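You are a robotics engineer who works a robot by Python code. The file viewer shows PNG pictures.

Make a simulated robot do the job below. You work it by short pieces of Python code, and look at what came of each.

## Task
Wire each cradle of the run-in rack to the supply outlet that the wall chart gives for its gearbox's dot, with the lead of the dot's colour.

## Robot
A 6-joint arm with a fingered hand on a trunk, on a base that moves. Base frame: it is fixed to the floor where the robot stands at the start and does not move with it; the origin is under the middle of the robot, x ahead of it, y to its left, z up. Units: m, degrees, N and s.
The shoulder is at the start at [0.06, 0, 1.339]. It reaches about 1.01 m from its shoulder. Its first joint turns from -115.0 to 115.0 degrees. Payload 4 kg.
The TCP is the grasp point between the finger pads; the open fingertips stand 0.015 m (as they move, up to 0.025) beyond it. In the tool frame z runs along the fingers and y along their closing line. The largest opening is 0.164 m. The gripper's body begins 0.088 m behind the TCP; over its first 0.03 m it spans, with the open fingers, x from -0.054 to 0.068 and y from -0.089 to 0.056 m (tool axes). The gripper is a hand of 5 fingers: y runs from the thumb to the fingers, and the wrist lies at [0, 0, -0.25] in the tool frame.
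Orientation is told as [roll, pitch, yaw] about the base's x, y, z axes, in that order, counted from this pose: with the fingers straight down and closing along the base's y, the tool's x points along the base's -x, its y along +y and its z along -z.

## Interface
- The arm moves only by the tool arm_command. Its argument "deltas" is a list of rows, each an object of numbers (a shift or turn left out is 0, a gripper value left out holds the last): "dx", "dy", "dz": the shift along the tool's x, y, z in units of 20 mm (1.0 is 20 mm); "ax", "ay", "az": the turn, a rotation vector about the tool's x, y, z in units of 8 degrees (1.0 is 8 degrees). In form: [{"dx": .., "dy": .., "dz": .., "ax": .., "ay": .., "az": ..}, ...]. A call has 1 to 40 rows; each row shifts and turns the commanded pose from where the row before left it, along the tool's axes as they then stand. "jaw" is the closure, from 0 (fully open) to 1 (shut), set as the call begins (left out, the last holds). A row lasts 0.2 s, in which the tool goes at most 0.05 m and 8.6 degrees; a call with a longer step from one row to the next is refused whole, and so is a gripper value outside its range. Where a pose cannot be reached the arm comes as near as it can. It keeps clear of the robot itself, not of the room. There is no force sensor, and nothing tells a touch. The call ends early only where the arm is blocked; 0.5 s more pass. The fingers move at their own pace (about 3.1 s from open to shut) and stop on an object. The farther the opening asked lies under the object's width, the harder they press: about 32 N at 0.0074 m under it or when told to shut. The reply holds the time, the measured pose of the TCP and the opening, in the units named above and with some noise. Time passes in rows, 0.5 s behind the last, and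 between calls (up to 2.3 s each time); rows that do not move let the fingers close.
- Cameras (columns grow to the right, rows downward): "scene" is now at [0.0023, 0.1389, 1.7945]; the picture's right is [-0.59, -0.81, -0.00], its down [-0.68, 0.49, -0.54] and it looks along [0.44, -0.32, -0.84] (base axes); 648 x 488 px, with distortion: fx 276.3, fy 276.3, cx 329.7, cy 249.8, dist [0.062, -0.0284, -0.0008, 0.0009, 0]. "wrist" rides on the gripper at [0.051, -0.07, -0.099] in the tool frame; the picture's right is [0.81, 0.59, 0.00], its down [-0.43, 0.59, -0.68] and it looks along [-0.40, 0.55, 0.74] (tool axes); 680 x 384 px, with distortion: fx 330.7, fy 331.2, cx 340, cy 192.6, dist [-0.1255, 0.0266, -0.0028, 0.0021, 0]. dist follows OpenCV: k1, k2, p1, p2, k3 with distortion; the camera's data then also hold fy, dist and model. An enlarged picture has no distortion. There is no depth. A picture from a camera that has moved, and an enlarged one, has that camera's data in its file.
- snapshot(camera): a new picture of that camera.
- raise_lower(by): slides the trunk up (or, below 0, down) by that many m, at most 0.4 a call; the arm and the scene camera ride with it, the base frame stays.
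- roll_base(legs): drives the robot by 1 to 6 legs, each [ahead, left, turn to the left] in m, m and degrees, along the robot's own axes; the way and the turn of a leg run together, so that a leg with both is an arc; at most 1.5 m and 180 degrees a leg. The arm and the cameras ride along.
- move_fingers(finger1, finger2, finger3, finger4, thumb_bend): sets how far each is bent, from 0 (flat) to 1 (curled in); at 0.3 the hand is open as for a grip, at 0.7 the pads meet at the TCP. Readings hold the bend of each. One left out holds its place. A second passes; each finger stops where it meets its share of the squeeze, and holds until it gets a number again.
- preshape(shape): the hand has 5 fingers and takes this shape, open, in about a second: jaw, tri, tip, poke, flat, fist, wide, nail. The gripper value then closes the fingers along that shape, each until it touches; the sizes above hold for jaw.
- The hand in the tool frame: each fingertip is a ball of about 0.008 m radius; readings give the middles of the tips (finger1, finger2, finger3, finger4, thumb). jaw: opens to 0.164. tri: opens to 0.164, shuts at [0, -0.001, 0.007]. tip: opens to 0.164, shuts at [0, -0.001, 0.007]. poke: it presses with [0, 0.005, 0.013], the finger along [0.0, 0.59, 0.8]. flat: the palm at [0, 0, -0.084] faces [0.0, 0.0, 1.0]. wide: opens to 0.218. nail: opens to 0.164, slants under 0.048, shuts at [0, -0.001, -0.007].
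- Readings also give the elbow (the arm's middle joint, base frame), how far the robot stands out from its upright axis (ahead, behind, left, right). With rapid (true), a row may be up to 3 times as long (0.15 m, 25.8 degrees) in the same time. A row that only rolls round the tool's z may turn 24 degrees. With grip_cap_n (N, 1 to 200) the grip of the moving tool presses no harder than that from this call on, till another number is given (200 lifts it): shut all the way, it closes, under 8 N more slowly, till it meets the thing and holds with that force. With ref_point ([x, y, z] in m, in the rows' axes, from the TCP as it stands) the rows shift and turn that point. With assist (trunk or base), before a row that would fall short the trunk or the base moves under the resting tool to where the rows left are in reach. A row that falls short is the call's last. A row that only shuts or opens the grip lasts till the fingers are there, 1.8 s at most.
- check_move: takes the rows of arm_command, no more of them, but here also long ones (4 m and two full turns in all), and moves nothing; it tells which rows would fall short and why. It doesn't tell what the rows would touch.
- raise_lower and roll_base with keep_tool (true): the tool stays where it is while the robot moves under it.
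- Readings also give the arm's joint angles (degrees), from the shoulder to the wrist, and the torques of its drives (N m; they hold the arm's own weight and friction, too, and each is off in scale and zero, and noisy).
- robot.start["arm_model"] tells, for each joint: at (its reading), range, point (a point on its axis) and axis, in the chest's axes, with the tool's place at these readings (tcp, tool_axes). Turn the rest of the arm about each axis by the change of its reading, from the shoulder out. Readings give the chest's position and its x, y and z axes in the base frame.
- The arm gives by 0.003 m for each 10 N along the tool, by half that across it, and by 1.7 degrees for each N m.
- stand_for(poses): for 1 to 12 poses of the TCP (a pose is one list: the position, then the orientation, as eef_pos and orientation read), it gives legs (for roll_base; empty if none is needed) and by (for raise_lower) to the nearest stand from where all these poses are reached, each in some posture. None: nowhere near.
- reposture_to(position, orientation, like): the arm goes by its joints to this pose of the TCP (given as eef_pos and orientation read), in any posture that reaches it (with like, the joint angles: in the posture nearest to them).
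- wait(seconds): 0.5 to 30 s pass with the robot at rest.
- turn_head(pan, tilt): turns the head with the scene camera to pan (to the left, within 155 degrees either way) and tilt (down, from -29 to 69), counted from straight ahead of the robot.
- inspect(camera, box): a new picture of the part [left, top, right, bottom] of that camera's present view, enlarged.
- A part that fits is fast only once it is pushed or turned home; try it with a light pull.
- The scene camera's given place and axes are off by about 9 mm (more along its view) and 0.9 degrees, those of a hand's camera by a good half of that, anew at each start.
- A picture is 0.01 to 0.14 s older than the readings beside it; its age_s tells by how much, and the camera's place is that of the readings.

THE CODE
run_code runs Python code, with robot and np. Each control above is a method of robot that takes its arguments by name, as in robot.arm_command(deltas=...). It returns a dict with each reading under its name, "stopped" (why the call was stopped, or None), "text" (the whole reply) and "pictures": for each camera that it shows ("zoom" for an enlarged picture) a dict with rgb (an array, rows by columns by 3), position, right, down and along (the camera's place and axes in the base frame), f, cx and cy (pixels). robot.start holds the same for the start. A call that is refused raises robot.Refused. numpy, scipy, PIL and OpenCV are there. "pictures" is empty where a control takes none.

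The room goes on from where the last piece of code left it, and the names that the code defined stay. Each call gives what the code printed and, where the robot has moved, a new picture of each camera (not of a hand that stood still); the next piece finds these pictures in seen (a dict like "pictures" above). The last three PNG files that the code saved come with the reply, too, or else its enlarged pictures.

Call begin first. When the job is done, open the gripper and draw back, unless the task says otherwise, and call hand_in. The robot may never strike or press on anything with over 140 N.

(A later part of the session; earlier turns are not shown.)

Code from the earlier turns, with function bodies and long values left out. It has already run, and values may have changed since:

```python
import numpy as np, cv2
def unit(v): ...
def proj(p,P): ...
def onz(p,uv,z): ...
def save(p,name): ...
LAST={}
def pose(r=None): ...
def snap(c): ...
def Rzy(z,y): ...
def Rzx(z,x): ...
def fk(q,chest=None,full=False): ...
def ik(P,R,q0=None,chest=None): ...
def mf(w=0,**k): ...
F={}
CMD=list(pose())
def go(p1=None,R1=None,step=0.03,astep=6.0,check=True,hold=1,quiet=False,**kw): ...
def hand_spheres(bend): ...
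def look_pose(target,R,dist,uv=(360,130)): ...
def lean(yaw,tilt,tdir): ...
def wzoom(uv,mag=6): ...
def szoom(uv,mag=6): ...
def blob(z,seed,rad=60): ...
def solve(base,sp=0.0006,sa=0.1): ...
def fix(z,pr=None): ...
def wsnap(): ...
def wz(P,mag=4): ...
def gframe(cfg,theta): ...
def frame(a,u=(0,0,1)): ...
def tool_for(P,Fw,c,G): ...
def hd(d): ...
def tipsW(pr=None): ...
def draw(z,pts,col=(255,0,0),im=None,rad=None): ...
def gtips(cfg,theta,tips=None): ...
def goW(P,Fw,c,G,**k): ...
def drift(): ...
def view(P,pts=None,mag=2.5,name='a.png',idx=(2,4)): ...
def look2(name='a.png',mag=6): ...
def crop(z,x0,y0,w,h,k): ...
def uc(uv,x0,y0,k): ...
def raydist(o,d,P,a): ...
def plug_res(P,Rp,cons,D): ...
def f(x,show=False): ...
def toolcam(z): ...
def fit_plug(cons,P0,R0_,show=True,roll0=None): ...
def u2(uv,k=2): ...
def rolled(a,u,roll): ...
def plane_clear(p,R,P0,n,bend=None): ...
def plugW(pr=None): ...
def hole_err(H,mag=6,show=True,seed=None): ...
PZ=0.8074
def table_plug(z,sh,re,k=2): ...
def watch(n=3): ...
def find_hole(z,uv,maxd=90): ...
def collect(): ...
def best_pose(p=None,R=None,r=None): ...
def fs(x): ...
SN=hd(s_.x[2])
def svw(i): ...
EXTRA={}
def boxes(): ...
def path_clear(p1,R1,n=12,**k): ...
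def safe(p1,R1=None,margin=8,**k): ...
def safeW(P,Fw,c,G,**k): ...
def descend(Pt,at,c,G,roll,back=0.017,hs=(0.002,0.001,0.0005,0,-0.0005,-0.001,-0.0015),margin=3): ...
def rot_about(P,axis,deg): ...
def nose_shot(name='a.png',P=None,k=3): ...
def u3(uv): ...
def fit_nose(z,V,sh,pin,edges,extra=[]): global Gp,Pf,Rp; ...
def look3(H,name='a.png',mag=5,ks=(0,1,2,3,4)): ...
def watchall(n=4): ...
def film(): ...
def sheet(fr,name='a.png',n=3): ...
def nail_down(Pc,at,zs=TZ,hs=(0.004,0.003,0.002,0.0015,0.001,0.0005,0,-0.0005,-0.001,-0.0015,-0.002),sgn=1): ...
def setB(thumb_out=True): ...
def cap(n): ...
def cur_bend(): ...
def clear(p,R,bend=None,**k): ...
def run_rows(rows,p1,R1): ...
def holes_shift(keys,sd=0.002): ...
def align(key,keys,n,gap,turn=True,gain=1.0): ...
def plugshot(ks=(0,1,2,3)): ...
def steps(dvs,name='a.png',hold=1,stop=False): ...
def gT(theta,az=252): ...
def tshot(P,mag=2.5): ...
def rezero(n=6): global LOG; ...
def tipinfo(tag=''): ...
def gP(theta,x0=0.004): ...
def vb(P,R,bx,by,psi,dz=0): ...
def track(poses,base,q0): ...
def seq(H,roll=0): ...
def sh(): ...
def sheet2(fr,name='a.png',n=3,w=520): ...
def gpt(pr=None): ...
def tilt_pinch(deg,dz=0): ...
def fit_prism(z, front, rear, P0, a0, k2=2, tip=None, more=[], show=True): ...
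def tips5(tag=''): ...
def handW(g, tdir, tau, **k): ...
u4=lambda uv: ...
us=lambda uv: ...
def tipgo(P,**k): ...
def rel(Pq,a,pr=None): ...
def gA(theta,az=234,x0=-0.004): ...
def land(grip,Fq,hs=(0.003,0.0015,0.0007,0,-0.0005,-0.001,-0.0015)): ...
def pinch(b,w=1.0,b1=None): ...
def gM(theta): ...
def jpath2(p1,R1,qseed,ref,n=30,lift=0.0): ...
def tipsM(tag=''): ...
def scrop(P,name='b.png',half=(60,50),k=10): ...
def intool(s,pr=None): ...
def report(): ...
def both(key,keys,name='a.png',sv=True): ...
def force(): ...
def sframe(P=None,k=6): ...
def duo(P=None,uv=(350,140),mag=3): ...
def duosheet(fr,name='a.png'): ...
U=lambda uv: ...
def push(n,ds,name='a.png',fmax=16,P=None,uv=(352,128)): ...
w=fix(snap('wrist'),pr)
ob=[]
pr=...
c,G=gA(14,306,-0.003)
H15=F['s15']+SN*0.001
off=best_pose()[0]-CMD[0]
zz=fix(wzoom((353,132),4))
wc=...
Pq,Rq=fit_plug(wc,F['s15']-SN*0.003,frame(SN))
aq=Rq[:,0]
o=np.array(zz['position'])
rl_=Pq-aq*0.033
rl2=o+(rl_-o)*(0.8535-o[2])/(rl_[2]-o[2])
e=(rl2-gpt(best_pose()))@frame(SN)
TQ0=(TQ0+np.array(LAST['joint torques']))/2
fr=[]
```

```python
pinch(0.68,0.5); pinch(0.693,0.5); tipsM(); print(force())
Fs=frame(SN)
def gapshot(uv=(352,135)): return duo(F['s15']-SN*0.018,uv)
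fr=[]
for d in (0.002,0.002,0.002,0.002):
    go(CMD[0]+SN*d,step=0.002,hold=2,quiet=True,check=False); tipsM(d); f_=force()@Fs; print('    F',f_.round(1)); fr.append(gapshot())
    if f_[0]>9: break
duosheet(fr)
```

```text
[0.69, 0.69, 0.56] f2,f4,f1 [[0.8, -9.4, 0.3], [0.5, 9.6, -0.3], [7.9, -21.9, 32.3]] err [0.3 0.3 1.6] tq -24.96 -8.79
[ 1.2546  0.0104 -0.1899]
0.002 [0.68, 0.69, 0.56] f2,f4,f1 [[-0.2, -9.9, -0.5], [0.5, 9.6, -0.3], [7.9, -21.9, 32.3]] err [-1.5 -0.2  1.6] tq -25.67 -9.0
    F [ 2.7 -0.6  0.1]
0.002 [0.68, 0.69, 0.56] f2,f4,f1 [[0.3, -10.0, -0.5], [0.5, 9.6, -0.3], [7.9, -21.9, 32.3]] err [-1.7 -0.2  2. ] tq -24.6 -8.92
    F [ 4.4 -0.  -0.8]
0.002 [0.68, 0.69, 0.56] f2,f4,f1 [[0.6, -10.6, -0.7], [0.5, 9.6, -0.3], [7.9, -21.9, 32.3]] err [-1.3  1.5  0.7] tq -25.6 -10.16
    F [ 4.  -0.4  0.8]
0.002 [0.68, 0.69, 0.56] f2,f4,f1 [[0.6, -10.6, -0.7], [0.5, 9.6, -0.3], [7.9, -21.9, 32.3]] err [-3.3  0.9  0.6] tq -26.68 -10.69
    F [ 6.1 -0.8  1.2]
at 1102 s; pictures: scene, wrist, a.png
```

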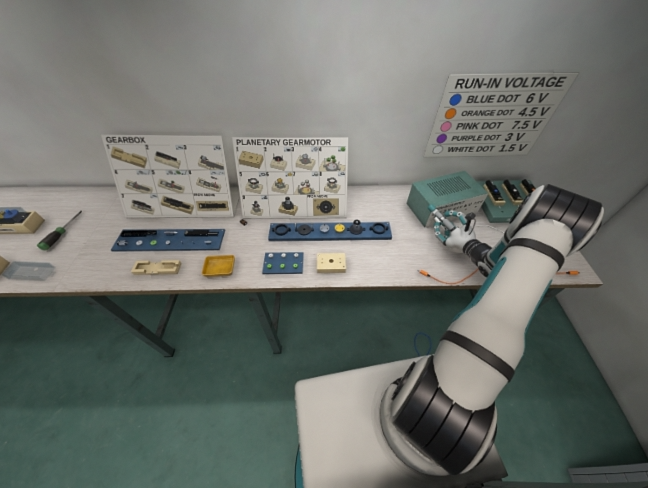

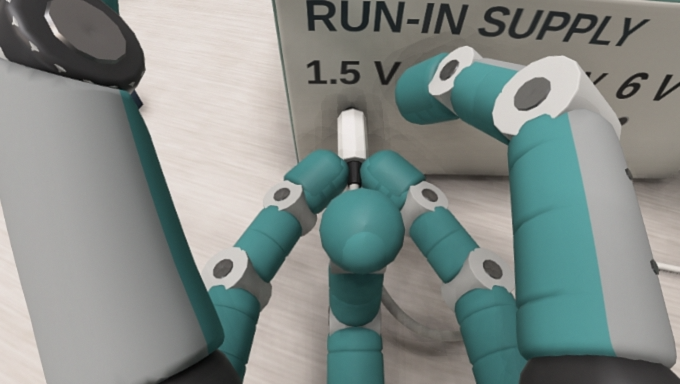

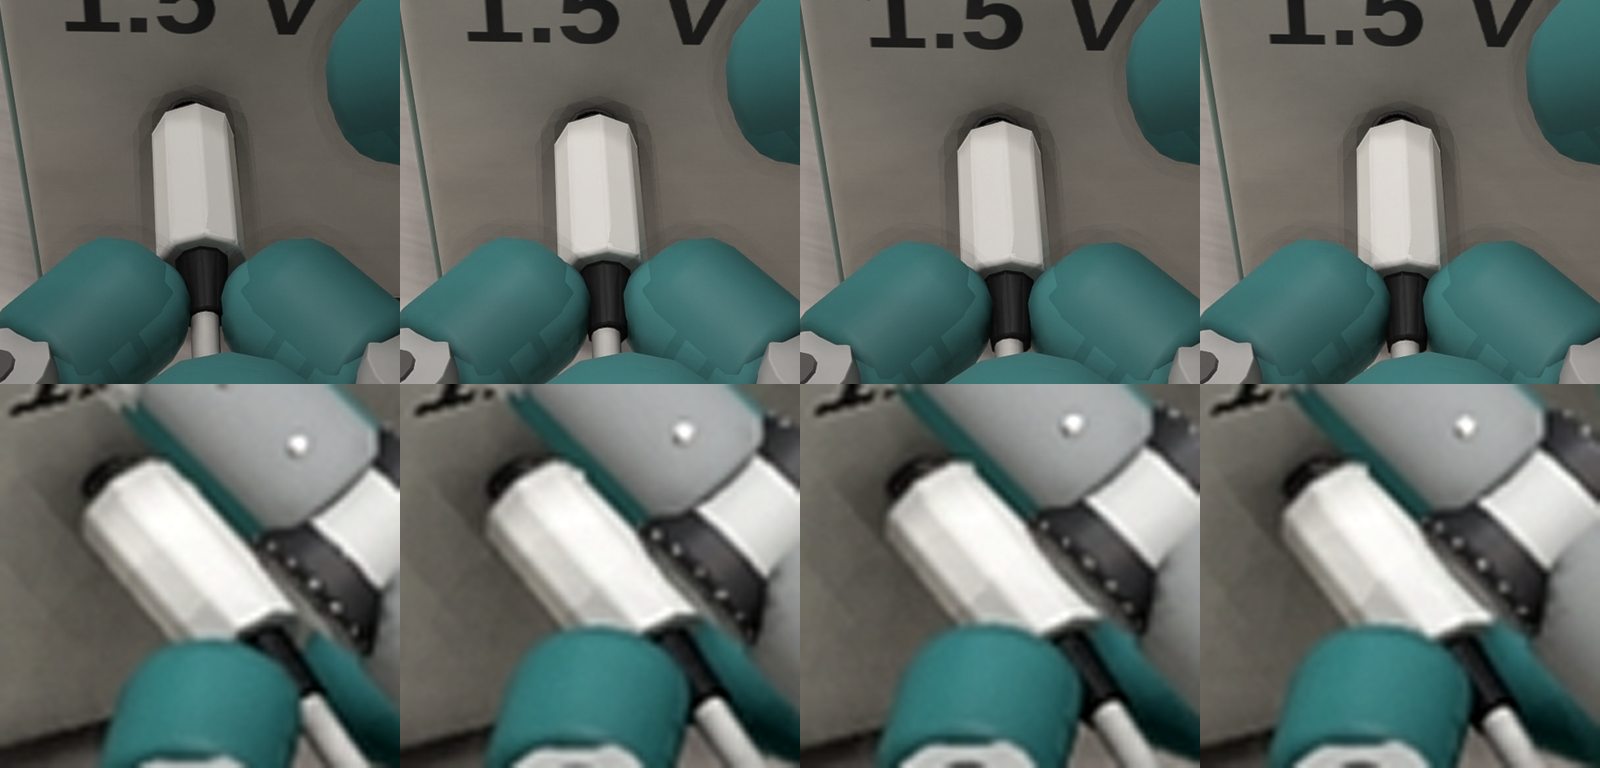

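```python
fr=[]
for d in (0.002,0.002):
    go(CMD[0]+SN*d,step=0.002,hold=2,quiet=True,check=False); tipsM(d); f_=force()@Fs; print('    F',f_.round(1))
    if f_[0]>9.5: break
fr.append(gapshot())
def wiggle(n,amp,u,cycles=1):
    p0=CMD[0].copy()
    for i in range(cycles):
        for s_ in (1,-1):
            go(p0+u*amp*s_,step=0.001,hold=2,quiet=True,check=False); print('   w',s_,(force()@frame(n,Fs[:,2] if abs(n[2])<.5 else [1,0,0])).round(1),((pose()[0]-CMD[0])@n*1000).round(1))
    go(p0,step=0.001,hold=2,quiet=True,check=False); tipsM(); print('    F',(force()@Fs).round(1))
wiggle(SN,0.0015,Fs[:,2]); fr.append(gapshot())
wiggle(SN,0.0015,Fs[:,1]); fr.append(gapshot())
duosheet(fr)
```

```text
0.002 [0.68, 0.69, 0.56] f2,f4,f1 [[0.6, -10.6, -0.7], [-0.5, 7.9, -0.5], [7.9, -21.9, 32.3]] err [-6.1  0.3  1.9] tq -27.53 -12.53
    F [10.8 -1.1  1.5]
   w 1 [ 9.4 -0.6  1.5] -5.1
   w -1 [ 8.9 -0.7  1. ] -4.0
 [0.68, 0.69, 0.56] f2,f4,f1 [[0.4, -11.0, -0.1], [-0.5, 7.9, -0.5], [7.9, -21.9, 32.3]] err [-4.9  1.2  2. ] tq -26.23 -11.65
    F [ 7.9 -1.   1.3]
   w 1 [ 8.1 -0.6  1.3] -3.3
   w -1 [ 8.6 -2.7  0.5] -5.0
 [0.68, 0.69, 0.56] f2,f4,f1 [[1.0, -10.7, 0.1], [0.2, 9.1, -1.2], [7.9, -21.9, 32.3]] err [-5.3  1.7  1.4] tq -26.94 -11.46
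    F [ 9.1 -1.9  0.5]
at 1109 s; pictures: scene, wrist, a.png
```

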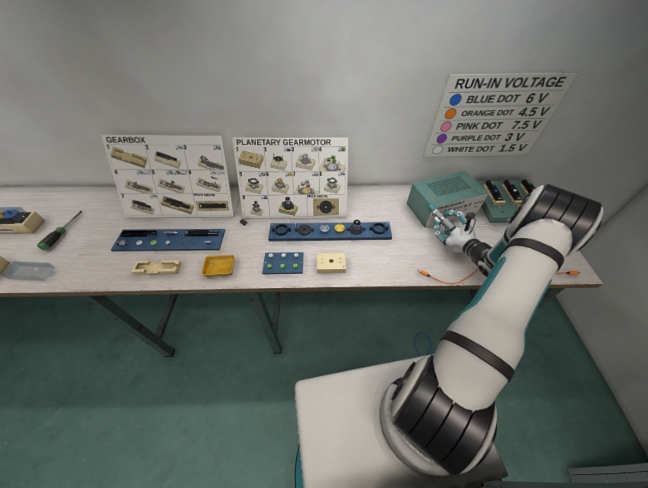

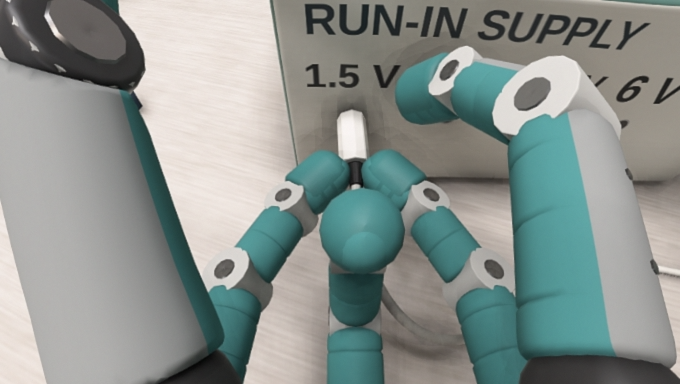

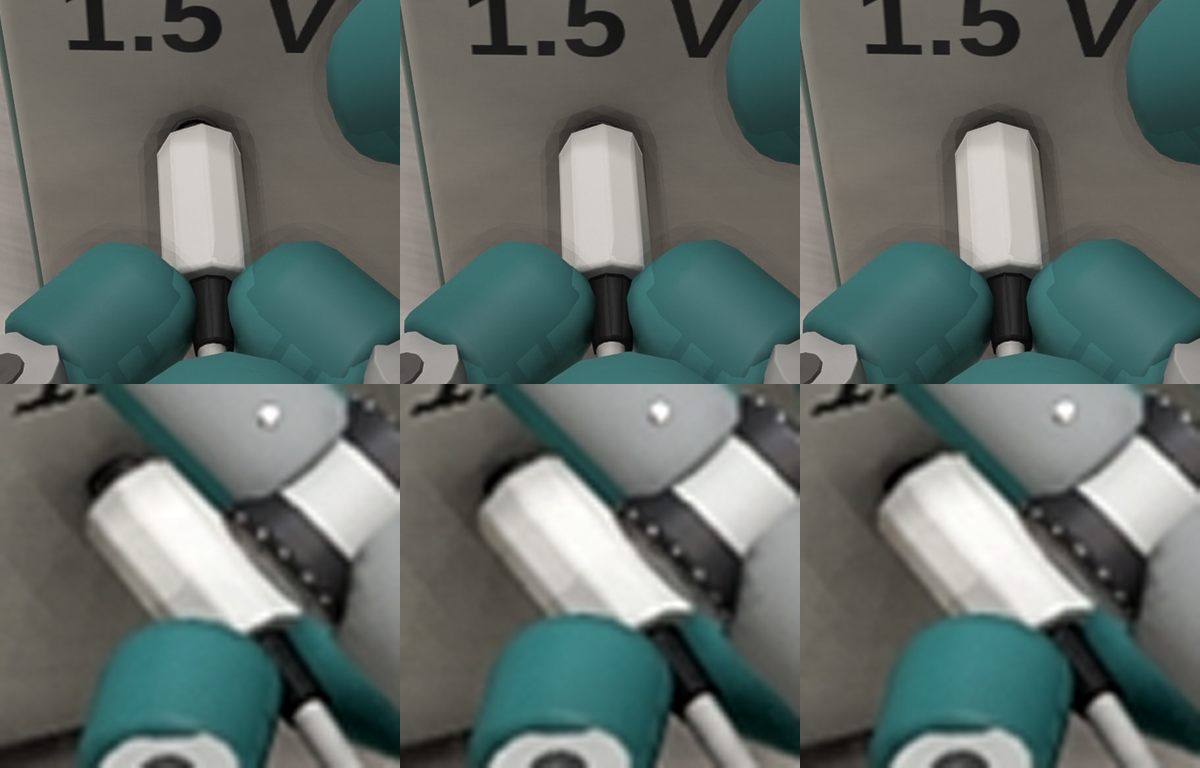

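```python
def favg(n=2):
    f=[force()]
    for i in range(n-1): go(hold=1,quiet=True,check=False); f.append(force())
    return np.mean(f,0)
def wig(n,amp,us):
    p0=CMD[0].copy()
    for u in us:
        for s_ in (1,-1): go(p0+u*amp*s_,step=0.001,hold=1,quiet=True,check=False)
        go(p0,step=0.001,hold=1,quiet=True,check=False)
fr=[]; tot=0
for it in range(4):
    f_=favg(3)@SN; d=float(np.clip((11-f_)*0.0008,0,0.0025)); tot+=d
    go(CMD[0]+SN*d,step=0.002,hold=1,quiet=True,check=False)
    wig(SN,0.002,[Fs[:,2],Fs[:,1]]); tipsM(it); print('   before',f_.round(1),'adv',round(d*1000,1),'tot',round(tot*1000,1),'F',(force()@Fs).round(1)); fr.append(gapshot())
duosheet(fr)
```

```text
0 [0.68, 0.69, 0.56] f2,f4,f1 [[1.0, -10.7, 0.1], [0.2, 9.1, -1.2], [7.9, -21.9, 32.3]] err [-3.3  0.5  2.6] tq -26.37 -10.17
   before 8.6 adv 1.9 tot 1.9 F [ 7.  -1.1  0.4]
1 [0.69, 0.68, 0.56] f2,f4,f1 [[-0.1, -9.8, -0.8], [1.0, 11.7, -1.4], [7.9, -21.9, 32.3]] err [-5.5 -0.1  1.3] tq -27.01 -11.33
   before 6.3 adv 2.5 tot 4.4 F [10.2 -3.  -0.7]
2 [0.69, 0.68, 0.56] f2,f4,f1 [[0.4, -9.6, 0.3], [1.0, 11.0, -1.4], [7.9, -21.9, 32.3]] err [-5.1  0.6  2.7] tq -26.83 -11.41
   before 10.2 adv 0.7 tot 5.1 F [ 9.7 -1.7  0.1]
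3 [0.69, 0.68, 0.56] f2,f4,f1 [[0.4, -9.8, 0.4], [0.8, 10.6, -1.1], [7.9, -21.9, 32.3]] err [-5.3 -0.2  1.2] tq -26.94 -11.99
   before 10.3 adv 0.5 tot 5.6 F [10.5 -3.5 -0.7]
at 1139 s; pictures: scene, wrist, a.png
```

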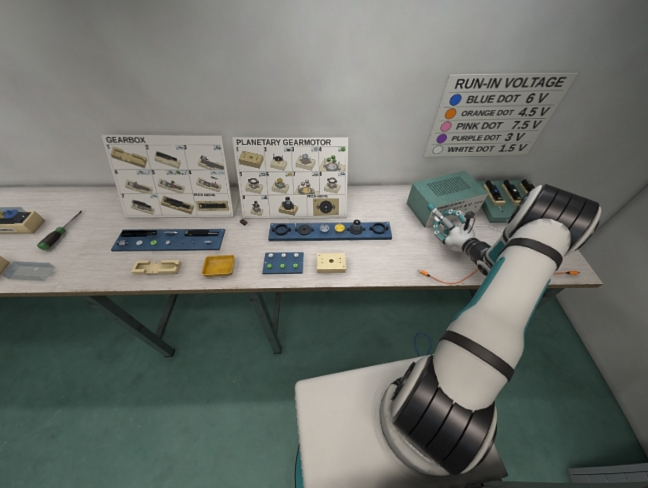

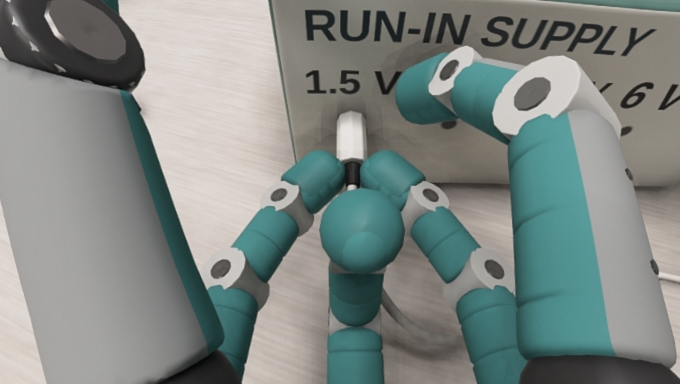

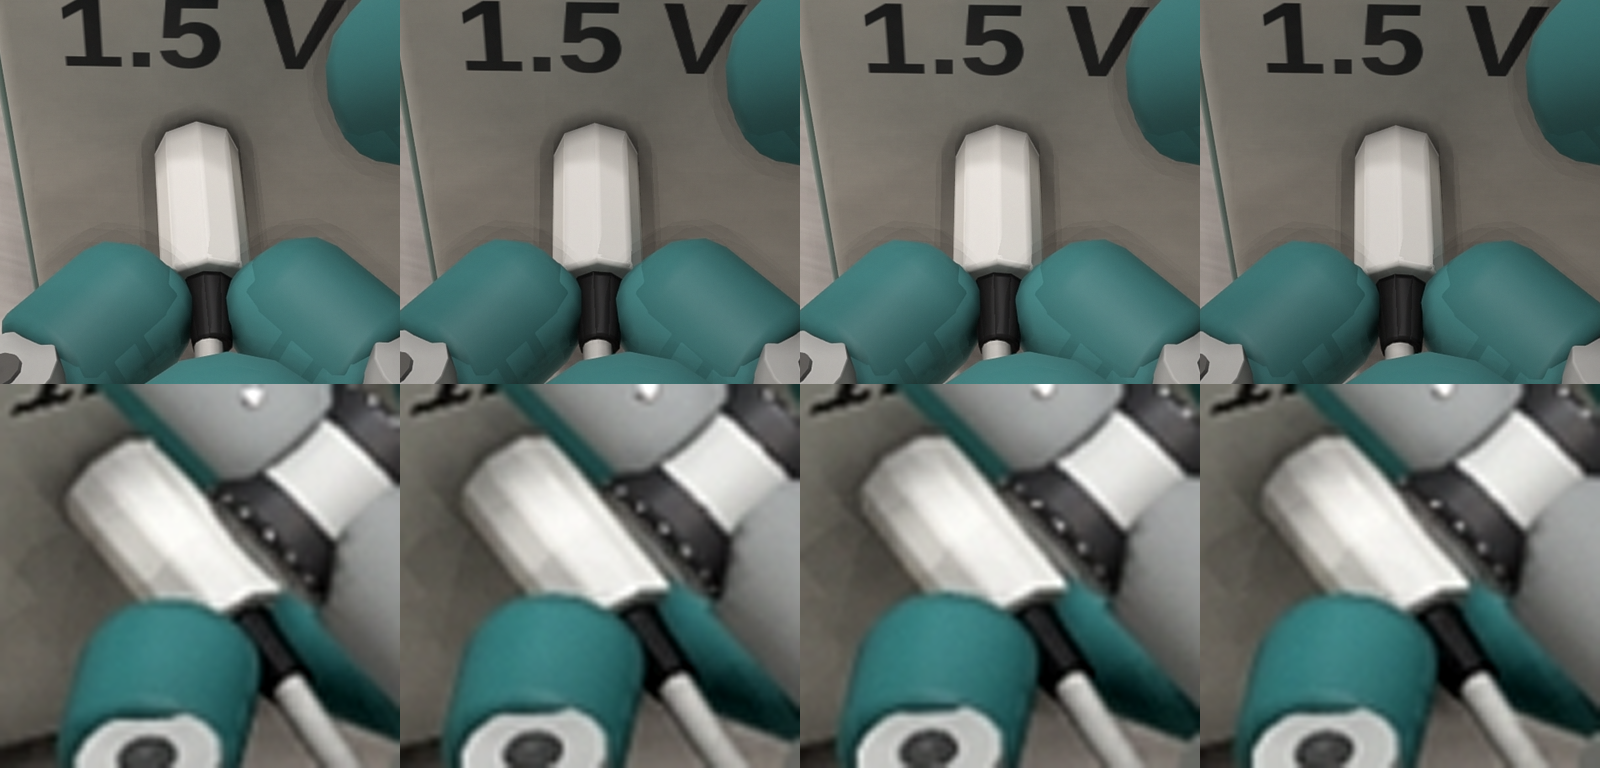

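```python
go(CMD[0]-SN*0.008,step=0.002,hold=2,quiet=True,check=False); print((favg()@Fs).round(1)); fr=[gapshot()]
pinch(0.70,0.5); tipsM()
for i in range(2):
    go(CMD[0]-SN*0.003,step=0.001,hold=2,quiet=True,check=False); tipsM(); print((favg()@Fs).round(1)); fr.append(gapshot())
pinch(0.6,0.5); duosheet(fr,'b.png')
go(CMD[0]+[0,0,0.02]-SN*0.012,step=0.005,quiet=True)
c,G=gA(55,306,-0.003)
safeW(F['s15']-SN*0.05+[0,0,0.04],frame(SN),c,G,step=0.008,astep=3,hold=3); go(hold=2,quiet=True); go(hold=2,quiet=True)
zz=tshot(F['s15']-SN*0.012,5)
```

```text
[ 1.6 -1.4 -0.7]
 [0.69, 0.69, 0.56] f2,f4,f1 [[0.7, -8.7, -0.9], [1.9, 8.9, -0.2], [7.9, -21.9, 32.3]] err [-0.8  0.7  0.9] tq -25.57 -9.2
 [0.69, 0.68, 0.56] f2,f4,f1 [[0.4, -9.4, 0.5], [1.9, 8.9, -0.2], [7.9, -21.9, 32.3]] err [0.7 2.7 1.4] tq -24.79 -6.54
[-2.8 -0.1 -0.6]
 [0.69, 0.69, 0.56] f2,f4,f1 [[0.4, -9.4, 0.5], [1.9, 8.9, -0.2], [7.9, -21.9, 32.3]] err [0.  2.1 2. ] tq -24.31 -7.37
[-1.9 -0.4 -1. ]
t 1152.4 err mm [-1.3  2.8  1.8] deg [-0.03 -0.11  0.26] q [42.4, 43.3, 0.0, 92.2, 54.9, 33.2, 48.6] chest [-0.0354, 0.246, 1.1404]
at 1154 s; pictures: scene, wrist, b.png, a.png
```

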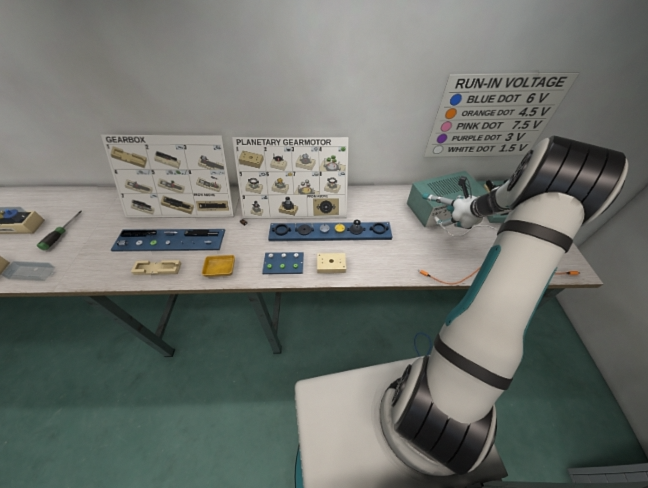

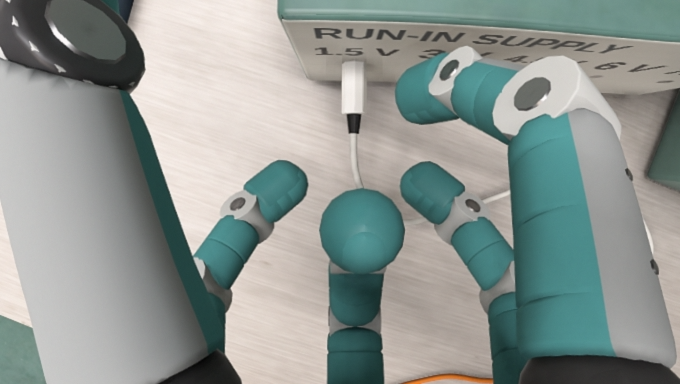

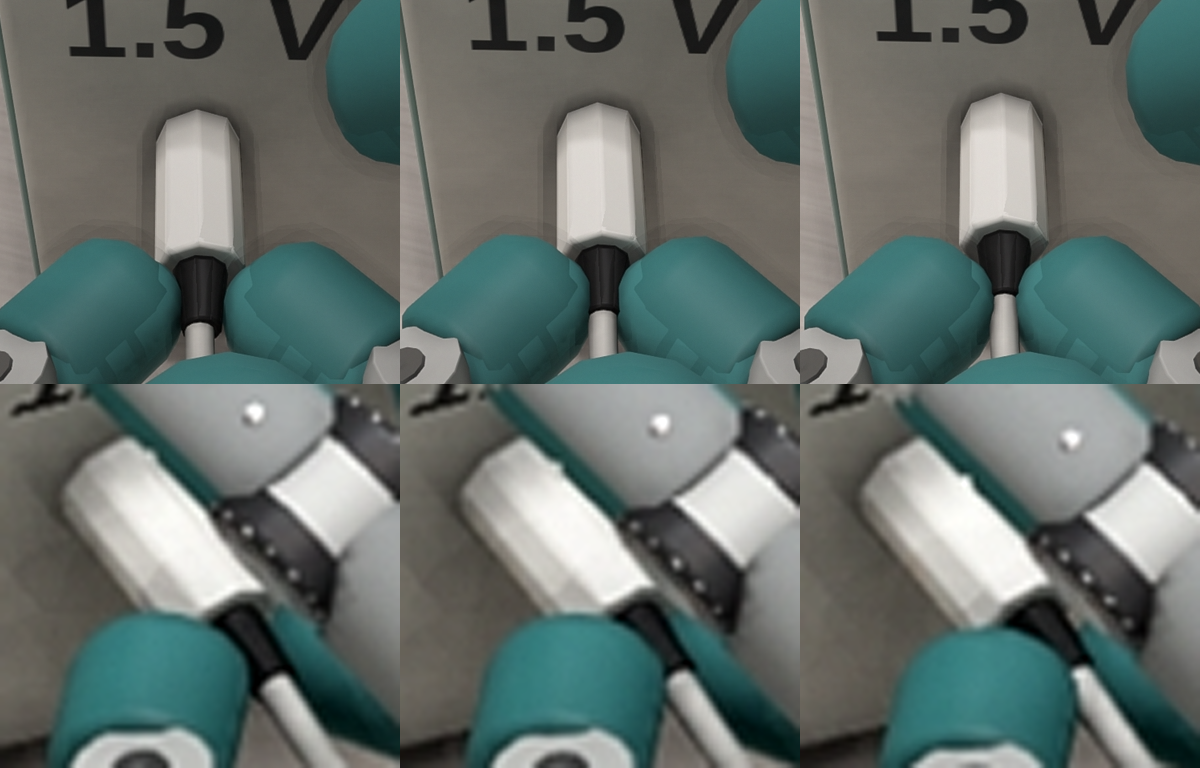

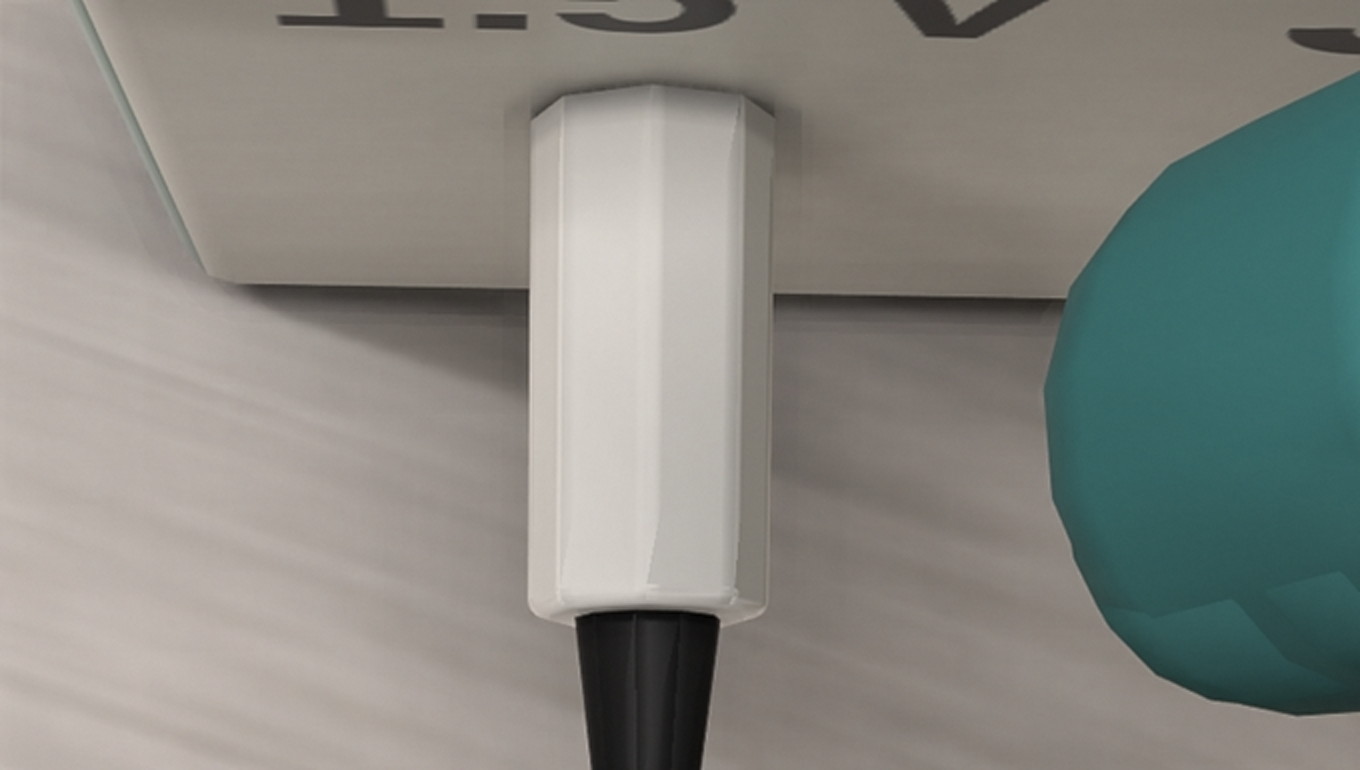

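```python
wc=[(zz,'v',u2(uv),k) for k,uv in {0:(531,121),1:(565,96),2:(653,85),3:(741,95),4:(776,119)}.items()]+[(zz,'r',u2(uv),k) for k,uv in {1:(558,597),2:(648,587),3:(732,598)}.items()]
Pq,Rq=fit_plug(wc,F['s15'],frame(SN)); o=np.array(zz['position']); Pq2=o+(Pq-o)*(0.854-o[2])/(Pq[2]-o[2])
e1,e2=onz(zz,u2((240,284)),0.802),onz(zz,u2((1060,299)),0.802); nrm=unit(np.cross(e1-e2,[0,0,1])); nrm*=np.sign(nrm@SN)
print('face heading',np.degrees(np.arctan2(nrm[1],nrm[0])),'front to face mm',(e1-Pq2)@nrm*1000,'vs F',(Pq2-F['s15'])@Fs*1000)
EXTRA['w_s']=(F['s15']-SN*0.005,F['s15']-SN*0.045,0.007)
S=snap('scene'); s=szoom((425,272),6); save(cv2.resize(s['rgb'],None,fx=2,fy=2,interpolation=cv2.INTER_CUBIC),'b.png')
c,G=gA(55,306,-0.003)
safeW(np.array([0.50,-0.07,0.92]),frame(hd(25)),c,G,step=0.015,astep=4,quiet=True)
safeW(np.array([0.405,-0.02,0.86]),frame(hd(45)),c,G,step=0.015,astep=4,hold=3); go(hold=2,quiet=True); go(hold=2,quiet=True)
zz=tshot([0.425,-0.005,PZ],2.5)
```

```text
front [ 0.6508 -0.1175  0.8516] axis [ 0.9876  0.1484 -0.0509] rms 0.86 sd mm [0.1  0.03 0.35] deg [0.4 0.4 0.2]
face heading 8.151859360318303 front to face mm 1.2679784163074153 vs F [2.0745 1.5381 0.    ]
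t 1158.3 err mm [-1.9  1.3  1.3] deg [-0.22 -0.35 -0.  ] q [53.1, 34.2, 0.0, 117.2, 51.3, 47.1, 3.7] chest [-0.0349, 0.2472, 1.141]
at 1160 s; pictures: scene, wrist, b.png, a.png
```

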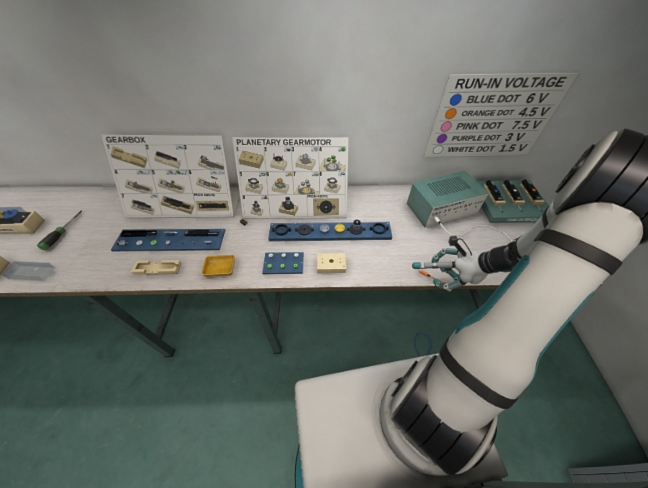

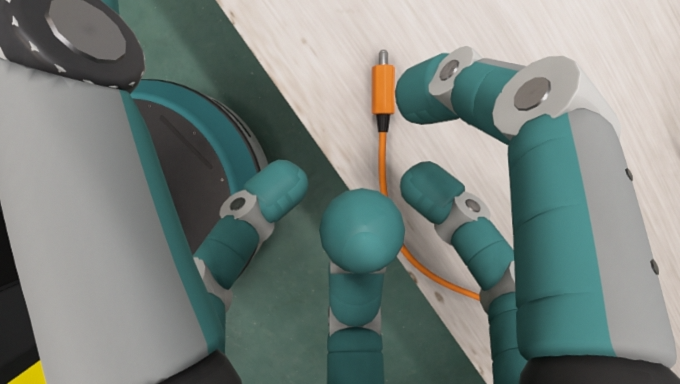

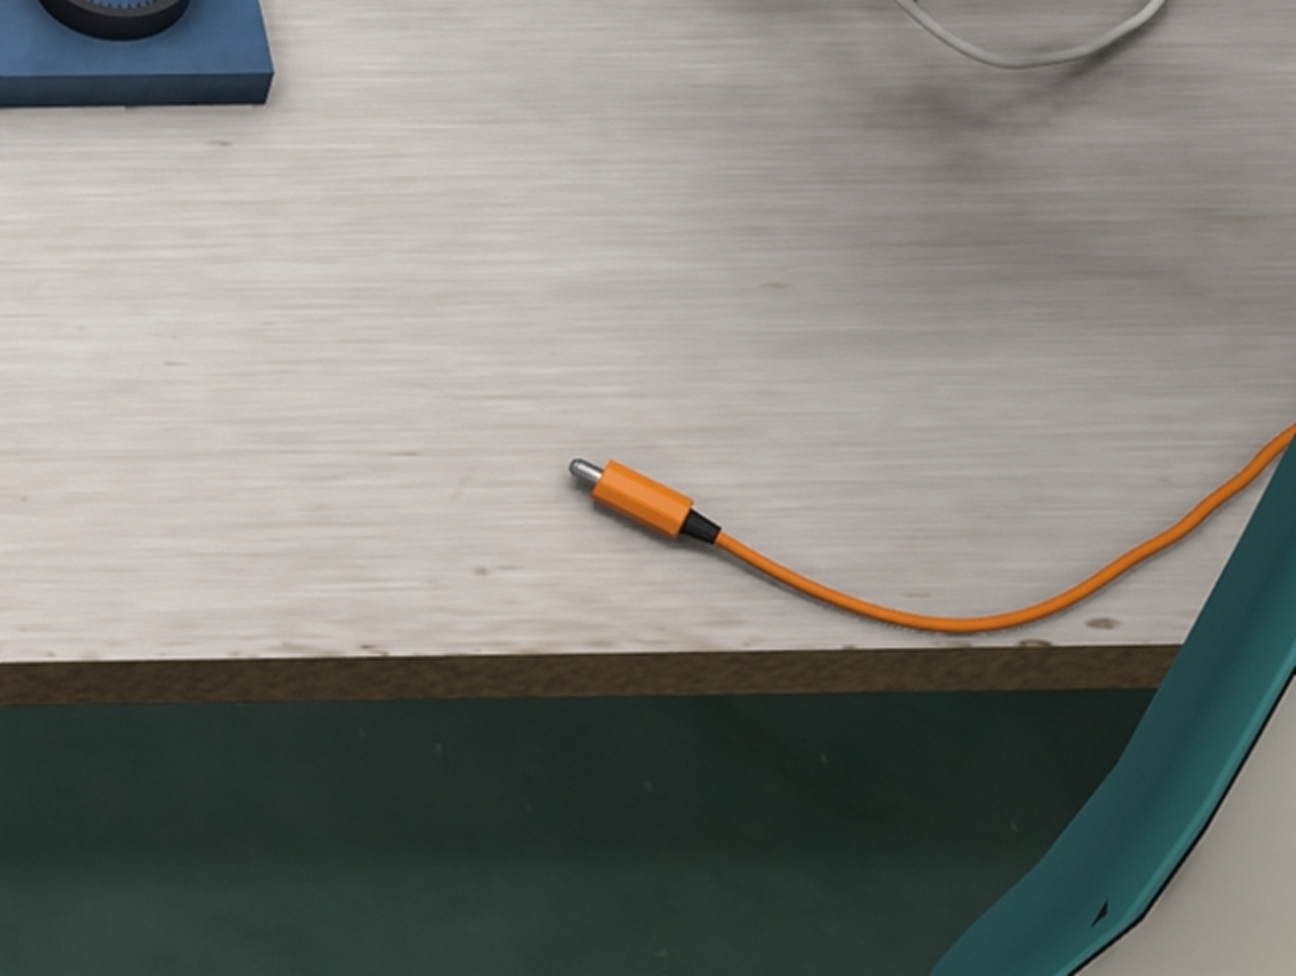

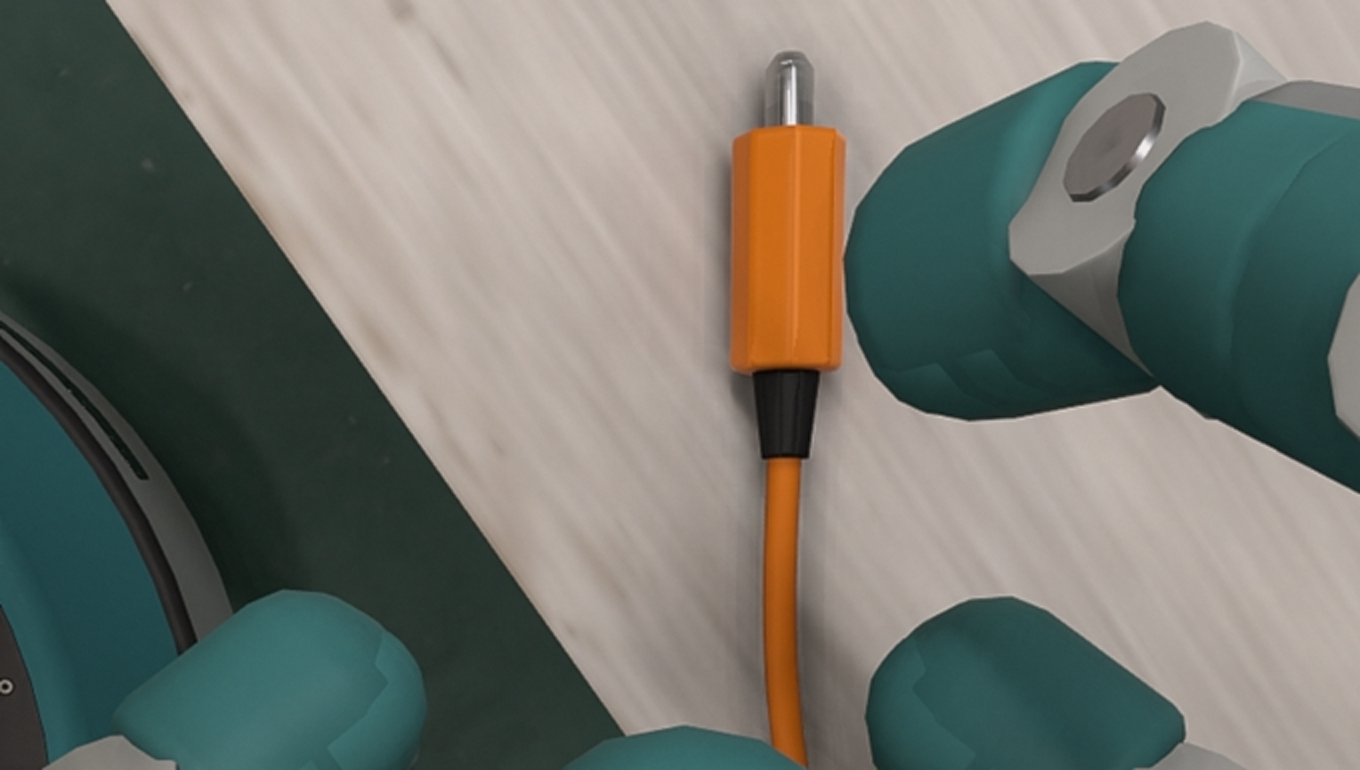

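```python
import inspect as _ins
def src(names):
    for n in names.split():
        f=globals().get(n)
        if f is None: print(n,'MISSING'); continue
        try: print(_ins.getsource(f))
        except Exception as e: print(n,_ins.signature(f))
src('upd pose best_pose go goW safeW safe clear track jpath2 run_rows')
```

```text
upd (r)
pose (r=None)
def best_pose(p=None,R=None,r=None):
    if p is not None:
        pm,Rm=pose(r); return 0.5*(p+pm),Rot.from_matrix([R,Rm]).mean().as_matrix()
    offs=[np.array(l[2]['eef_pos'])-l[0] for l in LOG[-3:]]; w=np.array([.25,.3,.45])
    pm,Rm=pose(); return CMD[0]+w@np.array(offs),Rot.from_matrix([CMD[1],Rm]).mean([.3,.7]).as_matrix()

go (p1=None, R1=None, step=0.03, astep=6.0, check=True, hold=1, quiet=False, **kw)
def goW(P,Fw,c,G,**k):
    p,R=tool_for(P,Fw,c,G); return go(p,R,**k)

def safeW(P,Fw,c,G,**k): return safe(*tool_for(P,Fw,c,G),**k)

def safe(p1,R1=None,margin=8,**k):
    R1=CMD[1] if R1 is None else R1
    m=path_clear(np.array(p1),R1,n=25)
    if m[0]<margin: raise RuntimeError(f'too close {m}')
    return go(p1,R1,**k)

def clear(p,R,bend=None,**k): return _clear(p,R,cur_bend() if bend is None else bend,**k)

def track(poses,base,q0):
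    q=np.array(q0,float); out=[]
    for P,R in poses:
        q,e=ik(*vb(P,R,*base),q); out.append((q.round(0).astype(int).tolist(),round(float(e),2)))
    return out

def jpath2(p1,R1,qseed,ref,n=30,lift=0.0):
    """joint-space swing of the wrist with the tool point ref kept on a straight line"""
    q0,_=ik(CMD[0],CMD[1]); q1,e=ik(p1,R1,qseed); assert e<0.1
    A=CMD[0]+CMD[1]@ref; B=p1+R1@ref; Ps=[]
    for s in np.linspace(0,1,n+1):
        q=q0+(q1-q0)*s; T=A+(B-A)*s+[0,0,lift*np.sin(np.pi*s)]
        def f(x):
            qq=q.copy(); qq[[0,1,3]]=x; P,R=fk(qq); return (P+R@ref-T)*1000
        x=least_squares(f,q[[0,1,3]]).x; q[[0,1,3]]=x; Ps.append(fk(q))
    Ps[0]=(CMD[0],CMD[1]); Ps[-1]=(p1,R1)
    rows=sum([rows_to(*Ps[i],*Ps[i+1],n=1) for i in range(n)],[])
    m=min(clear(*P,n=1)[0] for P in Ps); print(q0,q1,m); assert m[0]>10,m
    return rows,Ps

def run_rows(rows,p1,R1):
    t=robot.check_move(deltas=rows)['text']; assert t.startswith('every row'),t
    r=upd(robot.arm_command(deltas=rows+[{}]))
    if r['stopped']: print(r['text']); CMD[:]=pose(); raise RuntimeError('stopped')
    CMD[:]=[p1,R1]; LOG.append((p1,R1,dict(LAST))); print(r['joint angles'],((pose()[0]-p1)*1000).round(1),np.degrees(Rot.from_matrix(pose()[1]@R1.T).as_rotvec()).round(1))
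at 1160 s; pictures: none, as the robot has not moved
```

```python
S=snap('scene'); save(cv2.resize(S['rgb'],None,fx=2,fy=2,interpolation=cv2.INTER_CUBIC),'b.png')
W=wsnap(); save(cv2.resize(W['rgb'],None,fx=2,fy=2,interpolation=cv2.INTER_CUBIC),'c.png')
Pt,at=table_plug(zz,(790,72),(784,457))
z=tshot(Pt-at*0.018,2.5)
print(LAST.keys()); print(LAST['bend'],LAST['joint angles'])
```

```text
front [0.4544 0.0068 0.8074] heading 45.5 len 43.23566916154363 (43.7)
dict_keys(['stopped', 'text', 'time_s', 'eef_pos', 'orientation', 'opening', 'shape', 'bend', 'fingertips', 'joint angles', 'joint torques', 'elbow', 'trunk travel left (down, up)', 'robot x, y, heading', 'stands out', 'chest position', 'chest axes', 'head pan, tilt', 'arm_model', "joints allow a turn about the tool's z of"])
[0.56, 0.6, 1.0, 0.6, 0.18] [53.1, 34.2, 0.0, 117.2, 51.3, 47.0, 3.7]
at 1160 s; pictures: b.png, c.png, a.png
```

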